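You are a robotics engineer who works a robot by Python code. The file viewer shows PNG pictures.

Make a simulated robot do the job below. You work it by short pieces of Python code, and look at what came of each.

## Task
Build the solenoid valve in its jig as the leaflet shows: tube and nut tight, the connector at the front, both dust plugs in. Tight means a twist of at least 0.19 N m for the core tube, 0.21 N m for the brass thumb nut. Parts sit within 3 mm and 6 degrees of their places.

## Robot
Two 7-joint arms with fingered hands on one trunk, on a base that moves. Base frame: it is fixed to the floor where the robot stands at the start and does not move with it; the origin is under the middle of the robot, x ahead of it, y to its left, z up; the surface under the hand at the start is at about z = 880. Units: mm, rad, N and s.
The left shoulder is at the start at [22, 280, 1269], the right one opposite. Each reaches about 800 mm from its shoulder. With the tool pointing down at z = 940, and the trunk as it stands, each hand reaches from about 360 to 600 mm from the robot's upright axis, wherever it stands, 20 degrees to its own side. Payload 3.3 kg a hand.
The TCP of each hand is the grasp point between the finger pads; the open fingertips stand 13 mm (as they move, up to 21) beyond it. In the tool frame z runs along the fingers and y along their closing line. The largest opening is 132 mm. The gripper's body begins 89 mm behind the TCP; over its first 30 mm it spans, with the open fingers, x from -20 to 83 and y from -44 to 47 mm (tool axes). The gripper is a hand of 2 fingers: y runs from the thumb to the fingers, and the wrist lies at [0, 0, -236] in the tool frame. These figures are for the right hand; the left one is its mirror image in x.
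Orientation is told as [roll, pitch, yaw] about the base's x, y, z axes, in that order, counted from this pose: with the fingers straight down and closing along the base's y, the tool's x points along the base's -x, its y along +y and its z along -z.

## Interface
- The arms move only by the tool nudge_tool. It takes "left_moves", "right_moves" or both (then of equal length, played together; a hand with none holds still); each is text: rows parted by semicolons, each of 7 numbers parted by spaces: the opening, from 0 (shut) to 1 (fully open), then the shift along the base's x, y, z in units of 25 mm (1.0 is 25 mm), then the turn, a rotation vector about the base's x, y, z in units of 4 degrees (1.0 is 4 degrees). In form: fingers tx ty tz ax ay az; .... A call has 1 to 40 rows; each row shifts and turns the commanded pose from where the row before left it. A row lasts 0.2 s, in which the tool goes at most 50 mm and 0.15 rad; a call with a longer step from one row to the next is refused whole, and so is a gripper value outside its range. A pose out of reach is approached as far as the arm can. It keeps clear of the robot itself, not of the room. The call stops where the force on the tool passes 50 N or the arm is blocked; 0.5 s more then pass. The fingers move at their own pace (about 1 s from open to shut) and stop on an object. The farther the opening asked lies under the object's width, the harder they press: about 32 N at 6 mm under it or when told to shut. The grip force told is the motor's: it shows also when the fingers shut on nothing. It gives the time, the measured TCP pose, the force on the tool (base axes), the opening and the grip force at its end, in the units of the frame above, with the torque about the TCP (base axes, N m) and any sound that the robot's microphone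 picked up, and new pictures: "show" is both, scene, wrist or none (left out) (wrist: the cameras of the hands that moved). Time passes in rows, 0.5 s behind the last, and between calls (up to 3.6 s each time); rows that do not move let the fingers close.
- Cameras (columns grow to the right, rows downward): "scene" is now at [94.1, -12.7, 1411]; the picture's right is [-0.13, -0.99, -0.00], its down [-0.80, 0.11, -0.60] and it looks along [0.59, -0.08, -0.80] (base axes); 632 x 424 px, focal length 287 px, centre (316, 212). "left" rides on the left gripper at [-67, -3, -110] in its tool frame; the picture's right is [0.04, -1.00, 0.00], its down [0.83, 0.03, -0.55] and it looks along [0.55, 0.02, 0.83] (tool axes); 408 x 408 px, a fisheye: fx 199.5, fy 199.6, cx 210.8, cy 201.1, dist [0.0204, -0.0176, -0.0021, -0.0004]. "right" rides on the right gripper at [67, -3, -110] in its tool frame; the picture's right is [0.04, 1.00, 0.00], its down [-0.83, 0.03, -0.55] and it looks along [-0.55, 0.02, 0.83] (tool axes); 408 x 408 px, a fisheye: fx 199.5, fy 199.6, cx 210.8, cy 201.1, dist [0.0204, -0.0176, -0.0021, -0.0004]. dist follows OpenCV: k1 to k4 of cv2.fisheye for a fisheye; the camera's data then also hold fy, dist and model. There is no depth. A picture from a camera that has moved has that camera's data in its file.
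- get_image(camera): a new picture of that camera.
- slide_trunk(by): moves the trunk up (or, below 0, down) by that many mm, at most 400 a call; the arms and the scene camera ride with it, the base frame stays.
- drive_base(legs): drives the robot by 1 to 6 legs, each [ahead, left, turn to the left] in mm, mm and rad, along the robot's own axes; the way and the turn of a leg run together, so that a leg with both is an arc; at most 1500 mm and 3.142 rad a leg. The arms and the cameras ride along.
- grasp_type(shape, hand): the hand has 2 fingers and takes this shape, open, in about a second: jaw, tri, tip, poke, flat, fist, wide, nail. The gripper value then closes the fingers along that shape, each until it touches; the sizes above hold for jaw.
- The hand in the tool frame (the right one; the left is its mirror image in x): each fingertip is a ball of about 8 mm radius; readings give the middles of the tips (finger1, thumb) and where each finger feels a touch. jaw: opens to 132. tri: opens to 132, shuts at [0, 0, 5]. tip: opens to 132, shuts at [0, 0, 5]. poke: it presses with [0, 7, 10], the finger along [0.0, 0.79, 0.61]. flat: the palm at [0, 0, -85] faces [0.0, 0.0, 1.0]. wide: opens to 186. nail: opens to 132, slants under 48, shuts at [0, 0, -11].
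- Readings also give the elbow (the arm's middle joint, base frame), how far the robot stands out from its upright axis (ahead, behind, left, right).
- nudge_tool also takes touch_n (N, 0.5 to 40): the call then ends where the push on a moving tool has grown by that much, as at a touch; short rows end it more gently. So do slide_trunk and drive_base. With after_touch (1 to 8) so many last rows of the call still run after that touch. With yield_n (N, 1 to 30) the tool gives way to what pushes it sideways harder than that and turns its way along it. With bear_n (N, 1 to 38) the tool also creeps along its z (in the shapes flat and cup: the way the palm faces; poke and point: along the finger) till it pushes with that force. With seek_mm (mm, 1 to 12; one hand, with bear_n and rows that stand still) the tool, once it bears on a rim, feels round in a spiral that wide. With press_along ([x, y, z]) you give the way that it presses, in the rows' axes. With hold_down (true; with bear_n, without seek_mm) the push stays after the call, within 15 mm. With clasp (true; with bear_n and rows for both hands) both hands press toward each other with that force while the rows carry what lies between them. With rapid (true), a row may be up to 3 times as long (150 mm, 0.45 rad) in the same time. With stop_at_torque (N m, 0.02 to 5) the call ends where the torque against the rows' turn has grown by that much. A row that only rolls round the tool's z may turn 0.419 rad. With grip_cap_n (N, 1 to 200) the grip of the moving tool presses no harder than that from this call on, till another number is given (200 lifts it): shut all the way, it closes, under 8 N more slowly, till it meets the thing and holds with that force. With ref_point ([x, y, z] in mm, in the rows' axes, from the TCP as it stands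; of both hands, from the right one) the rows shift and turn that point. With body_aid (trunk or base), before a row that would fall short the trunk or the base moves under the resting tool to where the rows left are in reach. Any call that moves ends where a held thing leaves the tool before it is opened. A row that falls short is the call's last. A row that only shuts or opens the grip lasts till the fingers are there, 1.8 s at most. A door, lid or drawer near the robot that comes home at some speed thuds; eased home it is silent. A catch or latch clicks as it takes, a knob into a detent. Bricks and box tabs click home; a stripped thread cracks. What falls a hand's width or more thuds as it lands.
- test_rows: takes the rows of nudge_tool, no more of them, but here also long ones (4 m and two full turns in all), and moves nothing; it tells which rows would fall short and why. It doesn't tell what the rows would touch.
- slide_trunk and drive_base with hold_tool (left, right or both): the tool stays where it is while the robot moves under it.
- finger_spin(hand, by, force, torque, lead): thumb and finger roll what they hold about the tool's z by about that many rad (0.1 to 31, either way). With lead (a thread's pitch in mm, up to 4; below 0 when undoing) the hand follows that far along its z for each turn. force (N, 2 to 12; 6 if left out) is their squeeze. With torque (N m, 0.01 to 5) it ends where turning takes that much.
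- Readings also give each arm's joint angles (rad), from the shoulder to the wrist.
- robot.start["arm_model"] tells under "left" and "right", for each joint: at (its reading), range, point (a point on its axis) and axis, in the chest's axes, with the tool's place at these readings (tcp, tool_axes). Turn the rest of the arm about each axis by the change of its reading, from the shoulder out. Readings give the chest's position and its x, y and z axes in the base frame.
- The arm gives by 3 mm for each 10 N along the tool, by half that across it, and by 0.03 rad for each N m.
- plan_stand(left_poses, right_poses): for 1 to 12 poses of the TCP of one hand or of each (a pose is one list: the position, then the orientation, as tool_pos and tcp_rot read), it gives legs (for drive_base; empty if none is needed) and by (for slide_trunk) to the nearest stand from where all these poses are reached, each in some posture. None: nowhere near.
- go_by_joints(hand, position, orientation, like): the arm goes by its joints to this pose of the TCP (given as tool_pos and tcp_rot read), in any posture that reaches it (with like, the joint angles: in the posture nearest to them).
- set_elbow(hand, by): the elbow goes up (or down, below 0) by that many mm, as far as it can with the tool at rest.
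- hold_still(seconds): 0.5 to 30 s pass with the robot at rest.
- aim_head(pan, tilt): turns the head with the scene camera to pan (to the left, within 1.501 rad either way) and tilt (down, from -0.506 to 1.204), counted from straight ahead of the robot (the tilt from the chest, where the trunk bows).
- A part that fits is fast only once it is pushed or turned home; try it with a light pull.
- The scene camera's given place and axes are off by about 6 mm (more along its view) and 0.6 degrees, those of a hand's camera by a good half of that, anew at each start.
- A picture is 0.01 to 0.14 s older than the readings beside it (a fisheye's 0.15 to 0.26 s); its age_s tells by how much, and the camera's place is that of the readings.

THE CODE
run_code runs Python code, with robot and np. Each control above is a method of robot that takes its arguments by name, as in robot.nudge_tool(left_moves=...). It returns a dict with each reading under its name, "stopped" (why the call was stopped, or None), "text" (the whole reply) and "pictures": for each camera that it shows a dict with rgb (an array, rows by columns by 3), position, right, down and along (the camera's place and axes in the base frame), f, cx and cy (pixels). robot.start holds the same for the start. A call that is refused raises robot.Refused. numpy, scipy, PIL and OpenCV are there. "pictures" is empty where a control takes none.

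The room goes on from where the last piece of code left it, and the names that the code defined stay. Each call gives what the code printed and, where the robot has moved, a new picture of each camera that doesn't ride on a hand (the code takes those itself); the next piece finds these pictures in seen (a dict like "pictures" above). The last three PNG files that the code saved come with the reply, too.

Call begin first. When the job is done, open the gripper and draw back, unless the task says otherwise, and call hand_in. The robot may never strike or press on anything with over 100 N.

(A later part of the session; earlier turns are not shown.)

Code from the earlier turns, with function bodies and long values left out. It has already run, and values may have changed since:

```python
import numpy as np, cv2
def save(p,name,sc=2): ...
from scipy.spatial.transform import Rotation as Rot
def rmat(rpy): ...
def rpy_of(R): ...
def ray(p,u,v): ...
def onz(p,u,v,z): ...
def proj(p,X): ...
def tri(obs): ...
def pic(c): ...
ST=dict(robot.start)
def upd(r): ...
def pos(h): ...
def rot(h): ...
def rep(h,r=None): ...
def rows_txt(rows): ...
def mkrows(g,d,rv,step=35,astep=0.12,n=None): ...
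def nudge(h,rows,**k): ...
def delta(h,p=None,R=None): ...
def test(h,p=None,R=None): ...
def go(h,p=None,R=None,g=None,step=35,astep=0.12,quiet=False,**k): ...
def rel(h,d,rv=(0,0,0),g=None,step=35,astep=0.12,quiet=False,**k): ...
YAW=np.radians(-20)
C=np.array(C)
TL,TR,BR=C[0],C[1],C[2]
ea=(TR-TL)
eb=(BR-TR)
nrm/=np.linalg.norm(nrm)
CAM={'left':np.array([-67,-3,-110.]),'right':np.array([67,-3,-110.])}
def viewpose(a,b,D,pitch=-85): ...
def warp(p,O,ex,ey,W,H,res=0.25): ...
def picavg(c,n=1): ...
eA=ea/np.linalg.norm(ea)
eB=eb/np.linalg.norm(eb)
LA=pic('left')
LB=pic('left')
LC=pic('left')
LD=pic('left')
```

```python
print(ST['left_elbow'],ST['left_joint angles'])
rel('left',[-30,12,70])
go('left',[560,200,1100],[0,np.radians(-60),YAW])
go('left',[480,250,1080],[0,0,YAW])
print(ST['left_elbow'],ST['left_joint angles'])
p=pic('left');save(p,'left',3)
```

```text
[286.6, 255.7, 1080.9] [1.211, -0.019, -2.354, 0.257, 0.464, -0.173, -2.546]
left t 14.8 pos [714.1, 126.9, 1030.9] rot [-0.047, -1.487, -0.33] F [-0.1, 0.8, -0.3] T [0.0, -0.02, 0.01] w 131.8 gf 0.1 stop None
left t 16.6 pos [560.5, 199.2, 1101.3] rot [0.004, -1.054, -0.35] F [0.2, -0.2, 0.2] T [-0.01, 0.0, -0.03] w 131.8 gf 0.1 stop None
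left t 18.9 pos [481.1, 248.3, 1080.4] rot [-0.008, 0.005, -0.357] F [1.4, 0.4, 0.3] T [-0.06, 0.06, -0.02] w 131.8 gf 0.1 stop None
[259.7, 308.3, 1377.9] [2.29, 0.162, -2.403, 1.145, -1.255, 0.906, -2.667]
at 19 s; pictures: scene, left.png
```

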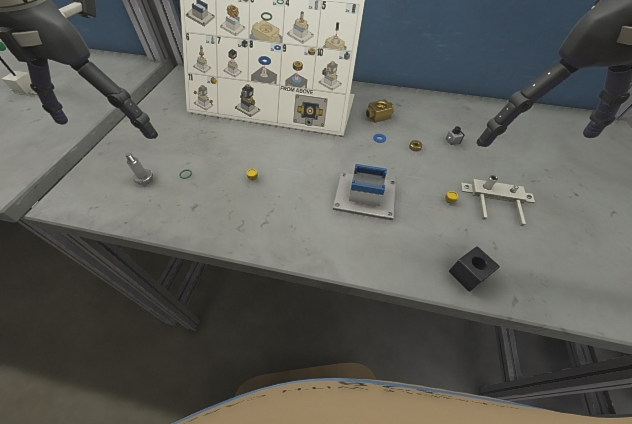

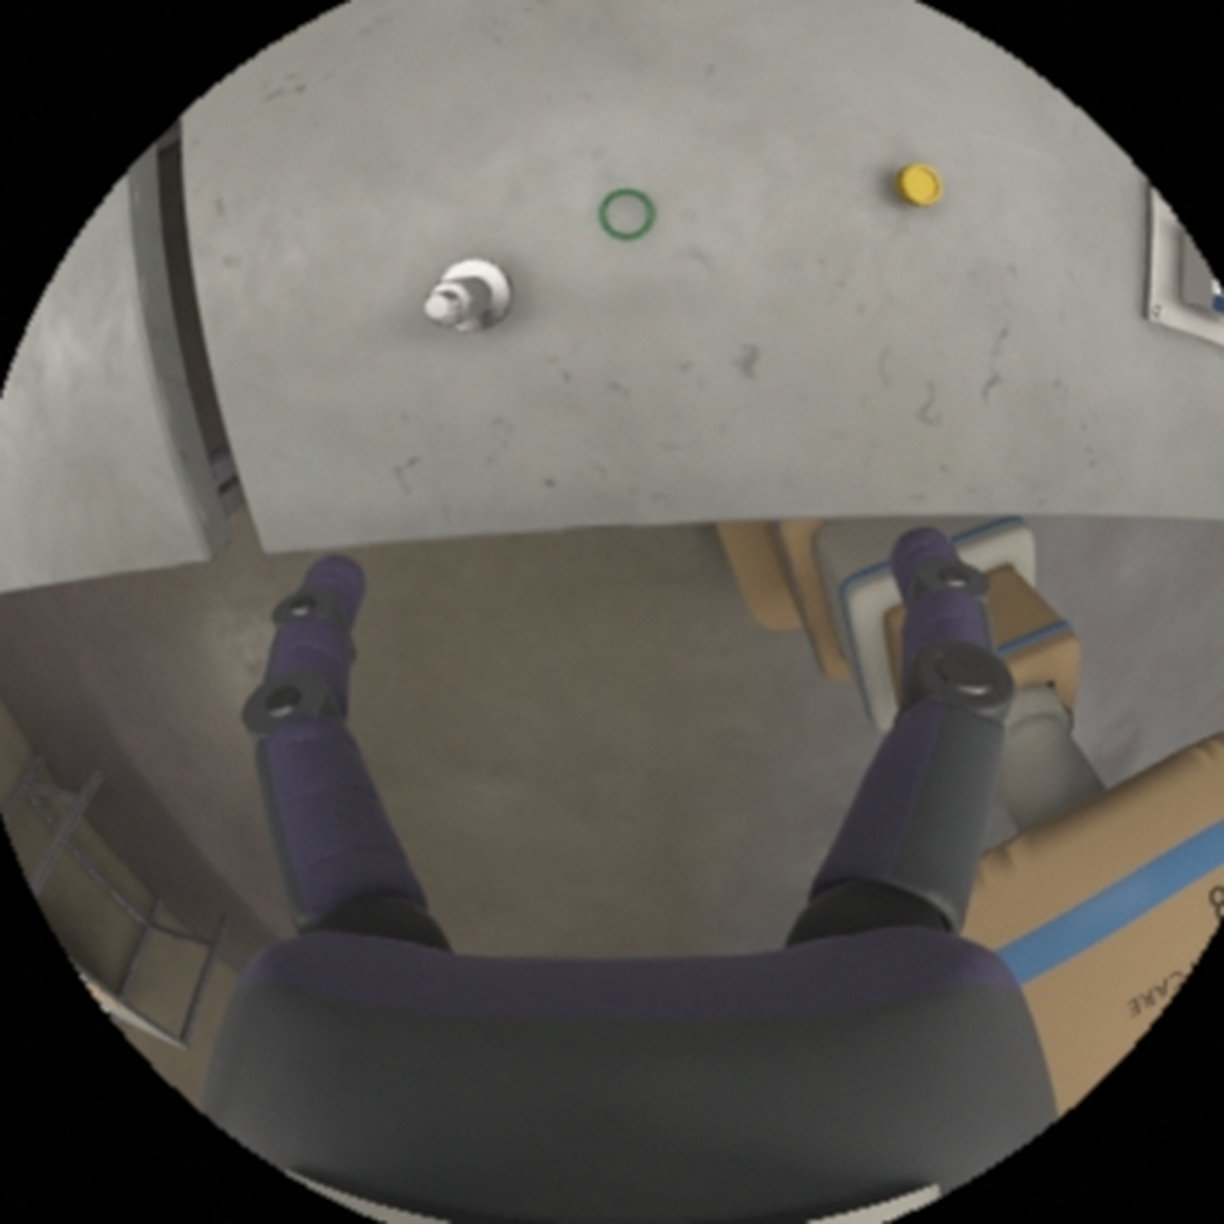

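```python
LE=p
test('left',[260,430,1060],[0,0,np.radians(60)])
go('left',[260,430,1060],[0,0,np.radians(60)])
p=pic('left');save(p,'left',3);LF=p
```

```text
left hand would fall short: row 12 (row 12: joint 3, 5 at its end (1 is at the shoulder); short by 20.0 mm and 0.087 rad; another posture of the arm reaches the last pose; with body_aid the robot looks for a place from which the rows are in reach)
left fingertips at the last pose, as now bent (base frame): [[195.0, 468.0, 1053.0], [325.0, 394.0, 1053.0]]
left t 22.4 pos [276.9, 418.4, 1060.5] rot [0.006, -0.002, 0.948] F [0.1, -0.1, -0.9] T [0.01, 0.02, -0.02] w 131.8 gf 0.0 stop None
at 22 s; pictures: scene, left.png
```

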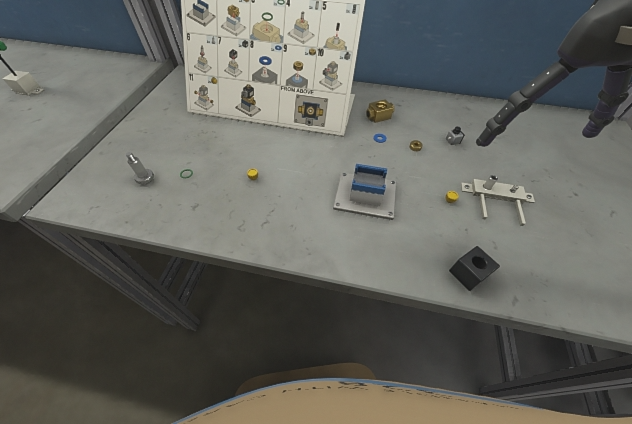

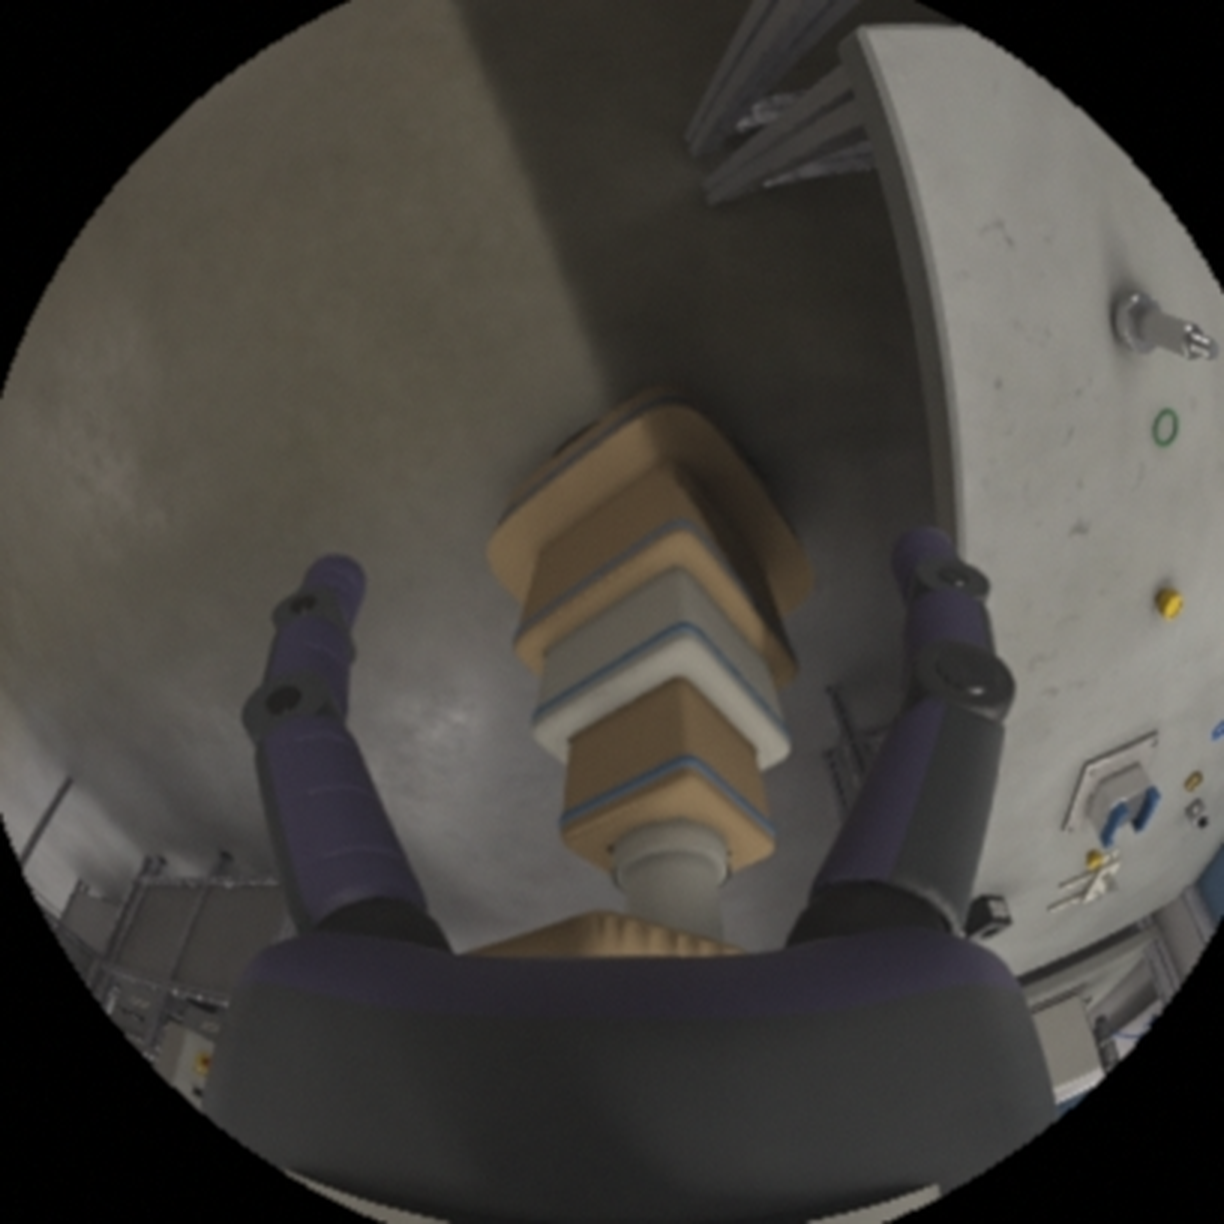

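```python
def q3(a): return (a[0]/3-.33,a[1]/3-.33)
for n,a,b in[('whiteFL',(843,587),(685,625)),('whiteFR',(1020,520),(790,745)),('topFR',(1070,625),(773,835)),('tablecorner',(265,552),(862,27)),('oring',(627,214),(1165,427)),('plug',(921,186),(1173,603)),('tubetop',(440,307),(1207,345))]:
    print(n,tri([(LE,*q3(a)),(LF,*q3(b))]))
for a in[(265,552),(600,524),(1200,518)]: print(onz(LE,*q3(a),880))
```

```text
whiteFL (array([122.8, 131.7, 627.4]), [array([-0.4, -0.4]), array([-0.2,  0.5])])
whiteFR (array([ 127.5, -108.4,  633.7]), [array([0.5, 0.3]), array([ 0. , -0.6])])
topFR (array([ 88.2, -83.1, 778.8]), [array([-0.3, -0.4]), array([-0.1,  0.5])])
tablecorner (array([483.6, 511.8, 877.4]), [array([0.6, 0. ]), array([ 0.1, -0.7])])
oring (array([560.7, 216.3, 876.6]), [array([ 0., -0.]), array([-0., -0.])])
plug (array([533.2,  72.5, 891.5]), [array([-0.9, -0.6]), array([-0.2,  0.7])])
tubetop (array([554.9, 300.9, 943.7]), [array([0.2, 0. ]), array([ 0. , -0.1])])
[484.7 510.7 880. ]
[409.4 296.9 880. ]
[ 248.7 -158.5  880. ]
at 22 s; pictures: none, as the robot has not moved
```

```python
from scipy.optimize import least_squares
AM=robot.start['arm_model']
def fk(h,q,full=False):
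    m=AM[h];R=np.eye(3);t=np.zeros(3);pts=[]
    for i in range(7):
        a=np.array(m['axis'][i]);a=a/np.linalg.norm(a);p=np.array(m['point'][i])
        pts.append(R@p+t)
        Ri=Rot.from_rotvec(a*(q[i]-m['at'][i])).as_matrix()
        t=R@(p-Ri@p)+t;R=R@Ri
    P=R@np.array(m['tcp'])+t;RR=R@np.array(m['tool_axes']).T
    return (P,RR,pts) if full else (P,RR)
def chest(): return np.array(ST['chest position']),np.array(ST['chest axes']).T
for h in('left','right'):
    P,RR=fk(h,ST[h+'_joint angles']);c,A=chest();print(A@P+c,pos(h),Rot.from_matrix(A@RR@rot(h).T).magnitude())
def ik(h,p,R,ch=None,q0=None,n=6,seed=0,wm=0.3):
    c,A=chest() if ch is None else ch
    R=np.array(R,float); R=rmat(R) if R.shape==(3,) else R
    pl=A.T@(np.array(p)-c);Rl=A.T@R
    rg=np.array(AM[h]['range']);mid=rg.mean(1);half=(rg[:,1]-rg[:,0])/2
    rs=np.random.RandomState(seed);out=[]
    def f(q):
        P,RR,pts=fk(h,q,True)
        return np.r_[(P-pl),300*Rot.from_matrix(RR@Rl.T).as_rotvec(),wm*10*((q-mid)/half)**4]
    for i in range(n):
        s=np.clip(q0,rg[:,0]+1e-3,rg[:,1]-1e-3) if (q0 is not None and i==0) else mid+half*rs.uniform(-.8,.8,7)
        r=least_squares(f,s,bounds=(rg[:,0],rg[:,1]),max_nfev=60)
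        e=np.linalg.norm(r.fun[:6]);mg=np.minimum(r.x-rg[:,0],rg[:,1]-r.x).min()
        el=A@fk(h,r.x,True)[2][3]+c
        out.append((round(e,1),round(mg,2),np.round(r.x,2).tolist(),el.round()))
    out.sort(key=lambda o:(o[0]>2,-o[1] if o[0]<=2 else o[0]))
    return out
YAW=np.radians(-19.5);U=np.array([np.cos(YAW),np.sin(YAW),0]);V=np.array([-np.sin(YAW),np.cos(YAW),0]);Z=np.array([0,0,1.])
def T(u,v,z): return u*U+v*V+z*Z
def uvz(p): p=np.array(p);return np.array([p@U,p@V,p[2]])
def stand(u,v,hd,z=1210): return T(u,v,z),Rot.from_euler('z',YAW+np.radians(hd)).as_matrix()
for st in[(100,0,0),(100,150,0),(100,150,20),(90,100,30)]:
    print(st)
    for nm,h,p,R in[('body','right',T(765,0,900),[0,0,YAW]),('conn','right',T(705,-188,900),[0,0,YAW]),('jigR','right',T(485,0,960),[0,0,YAW]),('jigL','left',T(485,0,960),[0,0,YAW])]:
        print('  ',nm,ik(h,p,R,stand(*st),n=4)[0])
```

```text
[ 271.9  419.6 1062.4] [ 276.9  418.4 1060.5] 0.005271109607951338
[ 346.9 -335.5 1112. ] [ 351.4 -336.7 1108.2] 0.0032163275943885494
(100, 0, 0)
   body (np.float64(116.6), np.float64(0.01), [1.33, -0.39, -0.09, 0.2, -0.0, -1.32, -1.17], array([ 307., -282., 1175.]))
   conn (np.float64(52.3), np.float64(0.0), [1.65, -0.13, -2.57, 0.43, -0.92, 0.87, 0.89], array([ 306., -348., 1211.]))
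   jigR (np.float64(108.3), np.float64(0.0), [1.77, -0.4, 2.57, 0.52, 1.43, 0.74, 3.0], array([ 308., -298., 1244.]))
   jigL (np.float64(0.1), np.float64(0.11), [2.0, -0.29, -2.06, 1.22, -1.11, 0.59, -1.59], array([ 406.,   42., 1312.]))
(100, 150, 0)
   body (np.float64(81.2), np.float64(0.17), [1.34, -0.19, -0.04, 0.2, 0.0, -1.39, -1.38], array([ 354., -202., 1175.]))
   conn (np.float64(26.5), np.float64(0.17), [1.34, 0.1, 0.02, 0.21, 0.0, -1.49, -1.67], array([ 329., -284., 1173.]))
   jigR (np.float64(65.9), np.float64(0.0), [-1.15, 2.57, 1.23, 1.99, -1.18, 0.24, 1.43], array([ 248., -368., 1309.]))
   jigL (np.float64(78.0), np.float64(0.0), [1.86, -0.4, -1.81, 1.06, -1.2, 0.36, -1.61], array([ 442.,  155., 1277.]))
(100, 150, 20)
   body (np.float64(30.5), np.float64(0.0), [1.66, 0.14, 2.57, 0.46, 0.97, 0.88, 2.61], array([ 451., -223., 1215.]))
   conn (np.float64(0.1), np.float64(0.28), [1.77, 0.35, 2.29, 0.81, 1.08, 0.66, 2.24], array([ 429., -286., 1248.]))
   jigR (np.float64(0.1), np.float64(0.08), [-0.91, 2.49, 0.88, 2.22, -1.07, 0.27, 1.81], array([ 368., -327., 1349.]))
   jigL (np.float64(152.2), np.float64(0.0), [1.8, -0.4, -1.67, 1.26, -1.1, 0.2, -1.75], array([ 410.,  253., 1266.]))
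(90, 100, 30)
   body (np.float64(11.7), np.float64(0.0), [1.68, 0.25, 2.57, 0.5, 0.99, 0.91, 2.67], array([ 475., -241., 1219.]))
   conn (np.float64(0.0), np.float64(0.42), [1.85, 0.3, 2.14, 1.19, 1.05, 0.49, 2.12], array([ 464., -266., 1273.]))
   jigR (np.float64(0.1), np.float64(0.12), [-0.86, 2.44, 0.84, 2.31, -1.05, 0.25, 2.0], array([ 403., -339., 1353.]))
   jigL (np.float64(159.5), np.float64(0.0), [1.8, -0.4, -1.66, 1.3, -1.09, 0.19, -1.88], array([ 355.,  253., 1266.]))
at 22 s; pictures: none, as the robot has not moved
```

```python
import time
def rodr(a,th):
    K=np.array([[0,-a[2],a[1]],[a[2],0,-a[0]],[-a[1],a[0],0]])
    return np.eye(3)+np.sin(th)[:,None,None]*K+(1-np.cos(th))[:,None,None]*(K@K)
def fkb(h,Q):
    m=AM[h];N=len(Q);R=np.tile(np.eye(3),(N,1,1));t=np.zeros((N,3));pts=[];ax=[]
    for i in range(7):
        a=np.array(m['axis'][i]);a=a/np.linalg.norm(a);p=np.array(m['point'][i])
        pts.append(R@p+t);ax.append(R@a)
        Ri=rodr(a,Q[:,i]-m['at'][i])
        t=np.einsum('nij,nj->ni',R,p-Ri@p)+t;R=R@Ri
    return R@np.array(m['tcp'])+t,R@np.array(m['tool_axes']).T,np.stack(pts,1),np.stack(ax,1)
def ik(h,p,R,ch=None,q0=None,n=60,seed=0,top=3,it=60):
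    c,A=chest() if ch is None else ch
    R=np.array(R,float); R=rmat(R) if R.shape==(3,) else R
    pl=A.T@(np.array(p)-c);Rl=A.T@R
    rg=np.array(AM[h]['range']);mid=rg.mean(1);half=(rg[:,1]-rg[:,0])/2
    Q=mid+half*np.random.RandomState(seed).uniform(-.9,.9,(n,7))
    if q0 is not None: Q=np.array([q0],float)
    for k in range(it):
        P,RR,pts,ax=fkb(h,Q)
        e=np.c_[(pl-P)/300,Rot.from_matrix(Rl@RR.transpose(0,2,1)).as_rotvec()]
        J=np.concatenate([np.cross(ax,P[:,None]-pts)/300,ax],2).transpose(0,2,1)
        Jp=J.transpose(0,2,1)@np.linalg.inv(J@J.transpose(0,2,1)+0.003*np.eye(6))
        g=(np.exp(-(Q-rg[:,0])/0.2)-np.exp(-(rg[:,1]-Q)/0.2))*(0.15 if k<it-8 else 0)
        dq=np.einsum('nij,nj->ni',Jp,e)+g-np.einsum('nij,nj->ni',Jp@J,g)
        dq*=np.minimum(1,0.5/np.abs(dq).max(1,keepdims=True).clip(1e-9))
        Q=np.clip(Q+dq,rg[:,0],rg[:,1])
    err=np.linalg.norm(e,axis=1)*300;mg=np.minimum(Q-rg[:,0],rg[:,1]-Q).min(1)
    o=np.argsort(np.where(err<1.5,-mg,err+10));out=[]
    for i in o:
        if all(np.abs(Q[i]-np.array(x[2])).max()>0.8 for x in out):
            out.append((float(round(err[i],1)),float(round(mg[i],2)),np.round(Q[i],2).tolist(),(A@pts[i,3]+c).round().tolist()))
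        if len(out)>=top: break
    return out
t0=time.time()
for cz in(1210,1300,1400):
    print('chest z',cz,' cols y=100,0,-100,-200,-300,-400')
    for x in(300,350,400,450,500,550):
        s=''
        for y in(100,0,-100,-200,-300,-400):
            o=ik('right',[x,y,950],[0,0,0],(np.array([0,0,cz]),np.eye(3)),n=24,top=1,it=40)[0]
            s+=('  %5.2f(%4.1f)'%(o[1],o[2][0]) if o[0]<1.5 else '      --     ')
        print(x,s)
print(time.time()-t0)
```

```text
chest z 1210  cols y=100,0,-100,-200,-300,-400
300       --        0.21( 2.0)   0.47( 2.1)   0.30( 2.1)   0.26( 2.1)   0.33(-0.7)
350       --        0.19( 1.9)   0.35( 2.0)   0.33( 2.0)   0.26( 2.1)   0.29(-0.8)
400       --        0.10( 1.9)   0.29( 1.9)   0.30( 2.0)   0.27( 2.0)   0.26( 2.1)
450       --           --        0.28( 1.9)   0.27( 1.9)   0.26( 2.0)   0.30( 2.0)
500       --           --        0.17( 1.4)   0.20( 1.9)   0.20( 1.9)   0.26( 1.9)
550       --           --        0.09( 1.4)   0.25( 1.4)   0.24( 1.4)   0.25( 1.3)
chest z 1300  cols y=100,0,-100,-200,-300,-400
300       --        0.18( 1.7)   0.31( 1.7)   0.26( 1.7)   0.17( 1.7)   0.19(-1.0)
350       --        0.17( 1.7)   0.33( 1.9)   0.27( 1.7)   0.16( 1.6)   0.21( 1.9)
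400       --        0.09( 1.6)   0.30( 1.7)   0.28( 1.7)   0.17( 1.6)   0.26( 1.9)
450       --           --        0.23( 1.6)   0.22( 1.6)   0.21( 1.6)   0.32( 1.8)
500       --           --        0.18( 1.1)   0.09( 1.5)   0.22( 1.7)   0.31( 1.6)
550       --           --           --        0.33( 1.2)   0.41( 1.1)   0.39( 1.1)
chest z 1400  cols y=100,0,-100,-200,-300,-400
300       --        0.15( 0.3)   0.08( 0.1)   0.05( 0.0)   0.23( 1.2)   0.24( 1.1)
350       --        0.09( 0.4)   0.13( 0.3)   0.08( 0.2)   0.23( 1.3)   0.25( 1.2)
400       --        0.05( 0.8)   0.21( 0.4)   0.15( 0.3)   0.21( 1.3)   0.28( 1.5)
450       --           --        0.23( 0.8)   0.28( 0.7)   0.24( 0.6)   0.36( 1.4)
500       --           --        0.15( 1.0)   0.40( 0.9)   0.54( 0.9)   0.52( 0.9)
550       --           --           --           --           --           --     
9.259244680404663
at 22 s; pictures: none, as the robot has not moved
```

```python
go('left',[330,380,1080],[0,0,0.2])
upd(robot.slide_trunk(by=50))
def base(): return np.array(ST['robot x, y, heading'],float)
def drive_to(u,v,hd=0,**k):
    b=base();tgt=T(u,v,0);h1=YAW+np.radians(hd);legs=[]
    d=tgt[:2]-b[:2]
    if abs(h1-b[2])>0.01: legs.append([0,0,float(h1-b[2])]);hh=h1
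    else: hh=b[2]
    loc=[float(d@[np.cos(hh),np.sin(hh)]),float(d@[-np.sin(hh),np.cos(hh)]),0]
    if np.hypot(*loc[:2])>3: legs.append(loc)
    r=upd(robot.drive_base(legs=legs,**k));b=base();print('base',uvz([b[0],b[1],0])[:2],np.degrees(b[2]-YAW).round(1),r['stopped']);return r
r=drive_to(85,130);print(r['text'])
```

```text
left t 25.0 pos [329.4, 379.2, 1079.7] rot [0.004, 0.004, 0.206] F [0.4, 0.6, 0.3] T [0.0, -0.01, -0.02] w 131.8 gf 0.0 stop None
base [ 78.7 127.7] 0.1 None
time: 29.3
left_tool_pos: [552.3, 341.1, 1128.6]
left_tcp_rot: [-0.001, 0.002, -0.132]
left_ft_force: [0.4, -0.4, 0.0]
left_wrist_torque: [-0.02, 0.02, -0.02]
left_gripper_width: 131.8
left_gripper_force: 0.0
left_shape: jaw
left_fingertips: [[0.0, 74.3, 5.2], [-0.1, -75.4, 4.5]]
left_joint angles: [2.618, 0.859, -2.299, 1.969, -1.466, 0.613, -2.035]
left_elbow: [414.7, 505.2, 1423.8]
right_tool_pos: [335.3, -341.4, 1159.0]
right_tcp_rot: [0.0, 0.004, -0.338]
right_ft_force: [-0.6, -0.2, 0.2]
right_wrist_torque: [-0.03, 0.01, -0.01]
right_gripper_width: 131.9
right_gripper_force: 0.1
right_shape: jaw
right_fingertips: [[-0.2, 73.8, 4.5], [0.7, -74.3, 4.8]]
right_joint angles: [-0.4, 2.555, 0.625, 1.894, -1.175, 0.796, 1.016]
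right_elbow: [112.3, -357.5, 1477.8]
trunk travel left (down, up): [-539.0, 222.0]
robot x, y, heading: [116.8, 94.1, -0.338]
stands out: [421.0, 304.0, 562.0, 502.0]
chest position: [123.1, 90.5, 1257.0]
chest axes: [[0.9435, -0.331, -0.0151], [0.3311, 0.9436, -0.0001], [0.0143, -0.0049, 0.9999]]
head pan, tilt: [-0.133, 0.929]
at 29 s; pictures: scene
```

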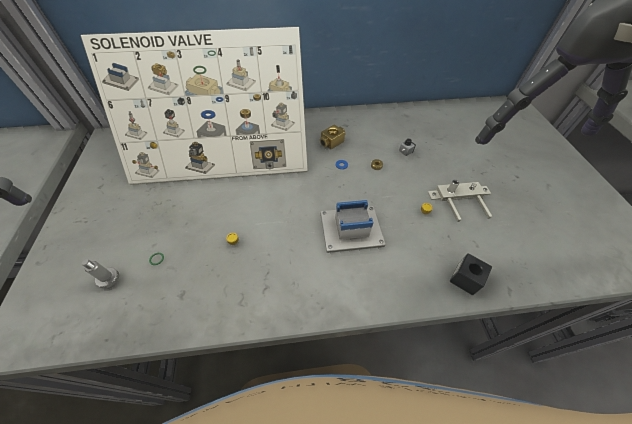

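```python
for yw in(0,90,180,-90):
    print('yaw',yw)
    for o in ik('right',T(485,0,1020),[0,0,YAW+np.radians(yw)],n=100,top=4): print('  ',o)
print('left')
for yw in(0,90,180,-90):
    print('yaw',yw)
    for o in ik('left',T(465,400,950),[0,0,YAW+np.radians(yw)],n=100,top=4): print('  ',o)
```

```text
yaw 0
   (0.0, 0.41, [2.12, 0.11, -2.16, 1.61, -1.03, 0.51, 1.49], [288.0, -272.0, 1394.0])
   (150.9, 0.0, [-1.15, 2.57, 1.28, 1.67, -1.32, 0.34, 1.43], [229.0, -385.0, 1353.0])
   (156.1, 0.0, [2.37, -0.4, 2.57, 1.74, 0.93, 0.49, 2.31], [278.0, -153.0, 1435.0])
   (183.1, 0.0, [1.61, -0.18, -2.53, 0.1, 1.47, 1.93, 3.0], [338.0, -204.0, 1246.0])
yaw 90
   (0.0, 0.42, [2.11, 0.12, -2.15, 1.61, -1.04, 0.5, -0.09], [288.0, -273.0, 1392.0])
   (150.8, 0.0, [-1.15, 2.57, 1.28, 1.67, -1.32, 0.34, -0.14], [229.0, -385.0, 1353.0])
   (156.1, 0.0, [2.37, -0.4, 2.57, 1.74, 0.93, 0.49, 0.74], [278.0, -153.0, 1435.0])
   (222.4, 0.0, [0.79, -0.27, -0.27, 1.78, 0.0, -2.01, -2.77], [277.0, -169.0, 1079.0])
yaw 180
   (0.0, 0.42, [2.11, 0.12, -2.15, 1.61, -1.04, 0.51, -1.66], [288.0, -272.0, 1392.0])
   (150.9, 0.0, [-1.15, 2.57, 1.28, 1.67, -1.32, 0.34, -1.71], [229.0, -385.0, 1353.0])
   (156.1, 0.0, [2.37, -0.4, 2.57, 1.74, 0.93, 0.49, -0.83], [278.0, -153.0, 1435.0])
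   (222.7, 0.0, [0.8, -0.24, -0.3, 1.78, 0.06, -2.01, 1.93], [278.0, -176.0, 1079.0])
yaw -90
   (0.0, 0.04, [1.99, 0.16, -1.94, 1.56, -1.27, 0.4, 2.96], [296.0, -287.0, 1364.0])
   (3.3, 0.0, [2.31, -0.04, -2.51, 1.68, -0.55, 0.63, -3.0], [275.0, -229.0, 1433.0])
   (151.4, 0.0, [-1.15, 2.57, 1.29, 1.67, -1.33, 0.33, 3.0], [229.0, -385.0, 1354.0])
   (156.0, 0.0, [2.37, -0.4, 2.57, 1.74, 0.93, 0.49, -2.4], [278.0, -153.0, 1435.0])
left
yaw 0
   (0.0, 0.36, [1.96, 0.56, -2.18, 1.83, -1.11, 0.2, -1.92], [510.0, 398.0, 1337.0])
   (14.1, 0.0, [-1.14, 2.57, 0.89, 1.84, -1.04, 0.22, -1.9], [506.0, 404.0, 1344.0])
   (21.3, 0.0, [2.17, -0.4, 2.57, 1.88, 0.73, 0.3, -1.29], [427.0, 178.0, 1389.0])
   (177.3, 0.0, [0.52, -0.02, -0.02, 1.96, -0.01, -2.01, 1.6], [388.0, 291.0, 1017.0])
yaw 90
   (0.0, 0.36, [1.96, 0.56, -2.18, 1.83, -1.11, 0.2, -0.35], [510.0, 398.0, 1336.0])
   (14.0, 0.0, [-1.14, 2.57, 0.89, 1.84, -1.05, 0.22, -0.33], [506.0, 404.0, 1344.0])
   (21.4, 0.0, [2.17, -0.4, 2.57, 1.88, 0.73, 0.3, 0.28], [427.0, 178.0, 1389.0])
   (183.4, 0.0, [0.54, -0.17, 0.17, 1.96, -0.28, -2.01, -3.0], [377.0, 254.0, 1022.0])
yaw 180
   (0.0, 0.35, [1.98, 0.55, -2.21, 1.84, -1.08, 0.21, 1.23], [509.0, 396.0, 1341.0])
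   (14.1, 0.0, [-1.14, 2.57, 0.89, 1.84, -1.05, 0.22, 1.24], [506.0, 404.0, 1344.0])
   (21.4, 0.0, [2.17, -0.4, 2.57, 1.88, 0.73, 0.3, 1.85], [427.0, 178.0, 1389.0])
   (162.4, 0.0, [1.46, 0.19, -2.57, 0.22, 1.47, 1.91, 3.0], [512.0, 290.0, 1196.0])
yaw -90
   (0.0, 0.23, [1.91, 0.59, -2.1, 1.82, -1.18, 0.18, 2.77], [512.0, 403.0, 1326.0])
   (11.7, 0.0, [-1.15, 2.57, 0.91, 1.84, -1.06, 0.22, 2.8], [507.0, 404.0, 1342.0])
   (18.5, 0.0, [2.16, -0.4, 2.57, 1.88, 0.74, 0.3, -2.86], [428.0, 178.0, 1387.0])
   (100.5, 0.0, [2.22, 0.32, -2.57, 1.88, -0.58, 0.36, -3.0], [485.0, 344.0, 1404.0])
at 29 s; pictures: none, as the robot has not moved
```

```python
def gj(h,p,R,like=None):
    R=np.array(R,float); o=R if R.shape==(3,) else rpy_of(R)
    k=dict(like=[float(x) for x in like]) if like is not None else {}
    r=upd(robot.go_by_joints(hand=h,position=[float(x) for x in p],orientation=[float(x) for x in o],**k));rep(h);print(ST[h+'_joint angles'],ST[h+'_elbow']);return r
o=ik('right',T(430,-150,1120),[0,0,YAW],n=100,top=4);print(o)
like=[x for x in o if x[2][0]>1.5 and x[2][2]<-1.5][0][2]
try: gj('right',T(430,-150,1120),[0,0,YAW],like)
except robot.Refused as e: print(e)
```

```text
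[(0.0, 0.28, [2.52, 0.58, -2.25, 1.98, -1.19, 0.65, 1.26], [156.0, -365.0, 1454.0]), (0.0, 0.04, [-0.69, 2.52, 1.01, 1.97, -1.3, 0.62, 1.24], [162.0, -375.0, 1440.0]), (9.8, 0.0, [2.69, -0.4, 2.57, 2.01, 0.84, 0.72, 1.8], [215.0, -130.0, 1493.0]), (302.7, 0.0, [2.97, 2.57, 2.57, 2.51, 0.57, -2.01, -1.65], [-24.0, -307.0, 1006.0])]
it found no way there; nothing moved
at 29 s; pictures: scene
```

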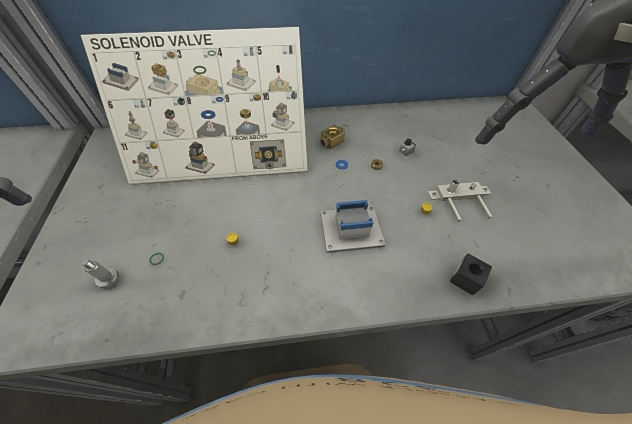

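```python
def wfk(h,q):
    P,RR,pts=fk(h,q,True);c,A=chest();return A@P+c,A@RR,A@pts[3]+c
qa=[-0.4,1.75,0.6,1.8,-1.17,0.6,1.0]
qb=[qa[0]+np.pi,np.pi-qa[1],qa[2]-np.pi]+qa[3:]
for q in(ST['right_joint angles'],qa,qb):
    P,RR,el=wfk('right',q);print(uvz(P),np.degrees(rpy_of(RR)),uvz(el))
for s in np.linspace(0,1,6):
    P,RR,el=wfk('right',(1-s)*np.array(qa)+s*np.array(like));print(s,uvz(P),np.degrees(rpy_of(RR)),uvz(el))
```

```text
[ 427.8 -208.9 1160.8] [ -0.1  -0.  -19.5] [ 225.2 -298.1 1479.9]
[ 450.9 -275.1 1093.8] [ 36.2  -0.7 -46.9] [ 152.3 -435.  1311.3]
[ 450.8 -275.2 1093.8] [ 36.2  -0.7 -46.9] [ 152.2 -435.  1311.4]
0.0 [ 450.9 -275.1 1093.8] [ 36.2  -0.7 -46.9] [ 152.3 -435.  1311.3]
0.2 [ 437.2 -247.  1072. ] [ 47.1   7.2 -49.8] [ 134.3 -442.3 1248.7]
0.4 [ 439.  -144.7 1071.2] [ 55.5  12.3 -37.1] [ 187.9 -426.4 1204.9]
0.6000000000000001 [ 419.9  -51.8 1084.9] [ 50.8  10.9 -19.9] [ 269.4 -390.8 1232.7]
0.8 [ 406.   -46.8 1083.7] [ 29.3   7.8 -11.5] [ 311.3 -343.2 1332. ]
1.0 [ 430.4 -150.5 1120. ] [ -0.1  -0.2 -19.3] [ 269.  -291.9 1454. ]
at 29 s; pictures: none, as the robot has not moved
```

```python
P,RR,el=wfk('right',qa)
try:
    gj('right',P,RR,qa)
    gj('right',T(430,-150,1120),[0,0,YAW],like)
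except robot.Refused as e: print(e)
```

```text
right t 31.6 pos [333.4, -410.2, 1092.5] rot [0.633, -0.011, -0.819] F [0.8, -0.9, -0.4] T [0.02, 0.03, -0.02] w 131.9 gf 0.1 stop None
[-0.316, 1.766, 0.506, 1.819, -1.14, 0.611, 1.025] [-6.0, -460.9, 1317.0]
right t 36.8 pos [355.1, -285.0, 1119.9] rot [-0.001, -0.002, -0.342] F [-1.4, 0.3, -0.1] T [0.01, -0.01, 0.01] w 132.0 gf 0.1 stop None
[-0.597, 2.571, 0.876, 1.997, -1.168, 0.661, 1.286] [150.9, -367.1, 1455.0]
at 37 s; pictures: scene
```

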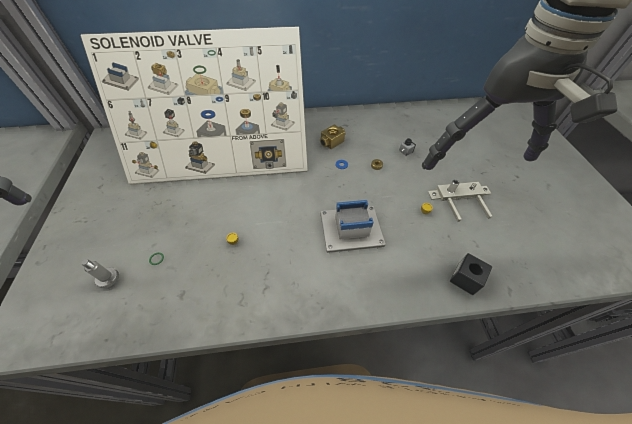

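```python
try:
    for s in(0,0.25,0.5,0.75,1):
        q=(1-s)*np.array(qa)+s*np.array(like)
        P,RR,el=wfk('right',q);print('want',q.round(2))
        gj('right',P,RR,q)
except robot.Refused as e: print(e)
```

```text
want [-0.4  1.8  0.6  1.8 -1.2  0.6  1. ]
right t 39.3 pos [333.2, -409.7, 1094.1] rot [0.634, -0.016, -0.821] F [0.3, 0.9, 0.8] T [0.02, -0.01, -0.02] w 132.0 gf 0.0 stop None
[-0.351, 1.742, 0.565, 1.826, -1.171, 0.592, 1.018] [-6.5, -462.7, 1308.6]
want [ 0.3  1.5 -0.1  1.9 -1.2  0.6  1.1]
right t 41.1 pos [337.2, -359.8, 1069.2] rot [0.871, 0.159, -0.833] F [-0.5, -0.2, 0.4] T [0.02, -0.02, -0.01] w 132.0 gf 0.0 stop None
[0.337, 1.47, -0.105, 1.861, -1.173, 0.62, 1.086] [-17.0, -464.5, 1235.9]
want [ 1.1  1.2 -0.8  1.9 -1.2  0.6  1.1]
right t 43.4 pos [377.2, -229.9, 1074.7] rot [0.966, 0.218, -0.492] F [-0.1, 0.4, -0.7] T [0.0, 0.02, 0.0] w 132.0 gf 0.1 stop None
[1.014, 1.154, -0.771, 1.904, -1.199, 0.606, 1.134] [81.7, -465.6, 1204.9]
want [ 1.8  0.9 -1.5  1.9 -1.2  0.6  1.2]
right t 44.9 pos [369.1, -170.3, 1087.4] rot [0.631, 0.152, -0.211] F [-0.3, -1.0, -0.4] T [0.03, -0.01, -0.01] w 132.0 gf 0.0 stop None
[1.751, 0.871, -1.452, 1.946, -1.237, 0.628, 1.206] [172.8, -437.1, 1293.1]
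want [ 2.5  0.6 -2.2  2.  -1.2  0.7  1.3]
right t 46.7 pos [356.7, -283.4, 1119.1] rot [0.005, 0.0, -0.337] F [-0.9, 0.2, -0.1] T [-0.02, 0.01, 0.02] w 132.0 gf 0.0 stop None
[2.532, 0.574, -2.251, 1.99, -1.178, 0.66, 1.276] [153.3, -363.3, 1457.5]
at 47 s; pictures: scene
```

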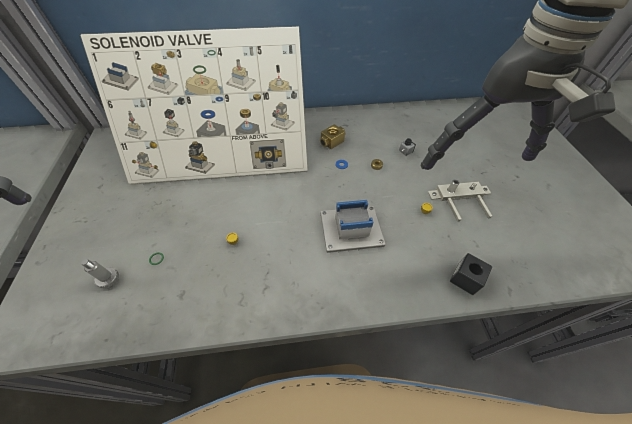

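```python
SN=[]
def ori(yaw=0,pitch=0,roll=0):
    return Rot.from_euler('z',YAW+np.radians(yaw)).as_matrix()@rmat([np.radians(roll),np.radians(pitch),0])
def snap(h,hold=True):
    if hold: upd(robot.hold_still(seconds=0.5))
    p=pic(h);p['h']=h;p['tp']=pos(h);p['tR']=rot(h);p['t']=ST['time'];p['id']=len(SN);SN.append(p);return p
def tile(ims,name,cols=2,sc=1):
    ims=[i['rgb'] if isinstance(i,dict) else i for i in ims]
    H=max(i.shape[0] for i in ims);W=max(i.shape[1] for i in ims);rows=(len(ims)+cols-1)//cols
    o=np.zeros((rows*H,cols*W,3),np.uint8)
    for k,i in enumerate(ims): o[k//cols*H:k//cols*H+i.shape[0],k%cols*W:k%cols*W+i.shape[1]]=i
    save(o,name,sc)
for (u,v,z,yw,pt) in[(430,-180,1020,0,15),(520,-230,990,0,10),(560,-100,990,0,0),(460,-10,1000,0,10),(460,-60,1010,60,10),(500,-100,1010,120,5),(500,-150,1010,180,0),(460,-150,1040,90,0),(450,-150,1000,-45,10)]:
    go('right',T(u,v,z),ori(yw,pt),quiet=True);print(uvz(pos('right')),ST['right_joint angles'],ST['stopped']);snap('right')
tile(SN[:4],'a',2,1.6);tile(SN[4:],'b',3,1.2)
```

```text
[ 430.5 -181.2 1019.4] [2.192, 0.527, -2.353, 1.735, -1.201, 0.665, 1.038] None
[ 518.3 -230.3  991.3] [2.016, 0.426, -2.454, 1.218, -1.199, 0.716, 0.682] None
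[ 559.6 -100.5  987.6] [1.951, 0.253, -2.206, 1.26, -1.152, 0.503, 1.004] None
[ 459.    -8.7 1001.3] [1.97, 0.147, -2.018, 1.518, -1.25, 0.56, 1.344] None
[ 460.   -61.5 1009.7] [2.129, 0.138, -2.215, 1.681, -1.138, 0.552, 0.387] None
[ 501.2  -99.4 1010.4] [2.114, 0.33, -2.194, 1.71, -1.136, 0.375, -0.789] None
[ 498.1 -150.2 1008.3] [2.108, 0.522, -2.208, 1.703, -1.155, 0.394, -2.018] None
[ 460.2 -150.3 1040.9] [2.185, 0.621, -2.101, 1.908, -1.26, 0.396, -0.351] None
[ 451.2 -151.  1000.3] [1.991, 0.695, -2.026, 1.777, -1.276, 0.431, 1.852] None
at 72 s; pictures: scene, a.png, b.png
```

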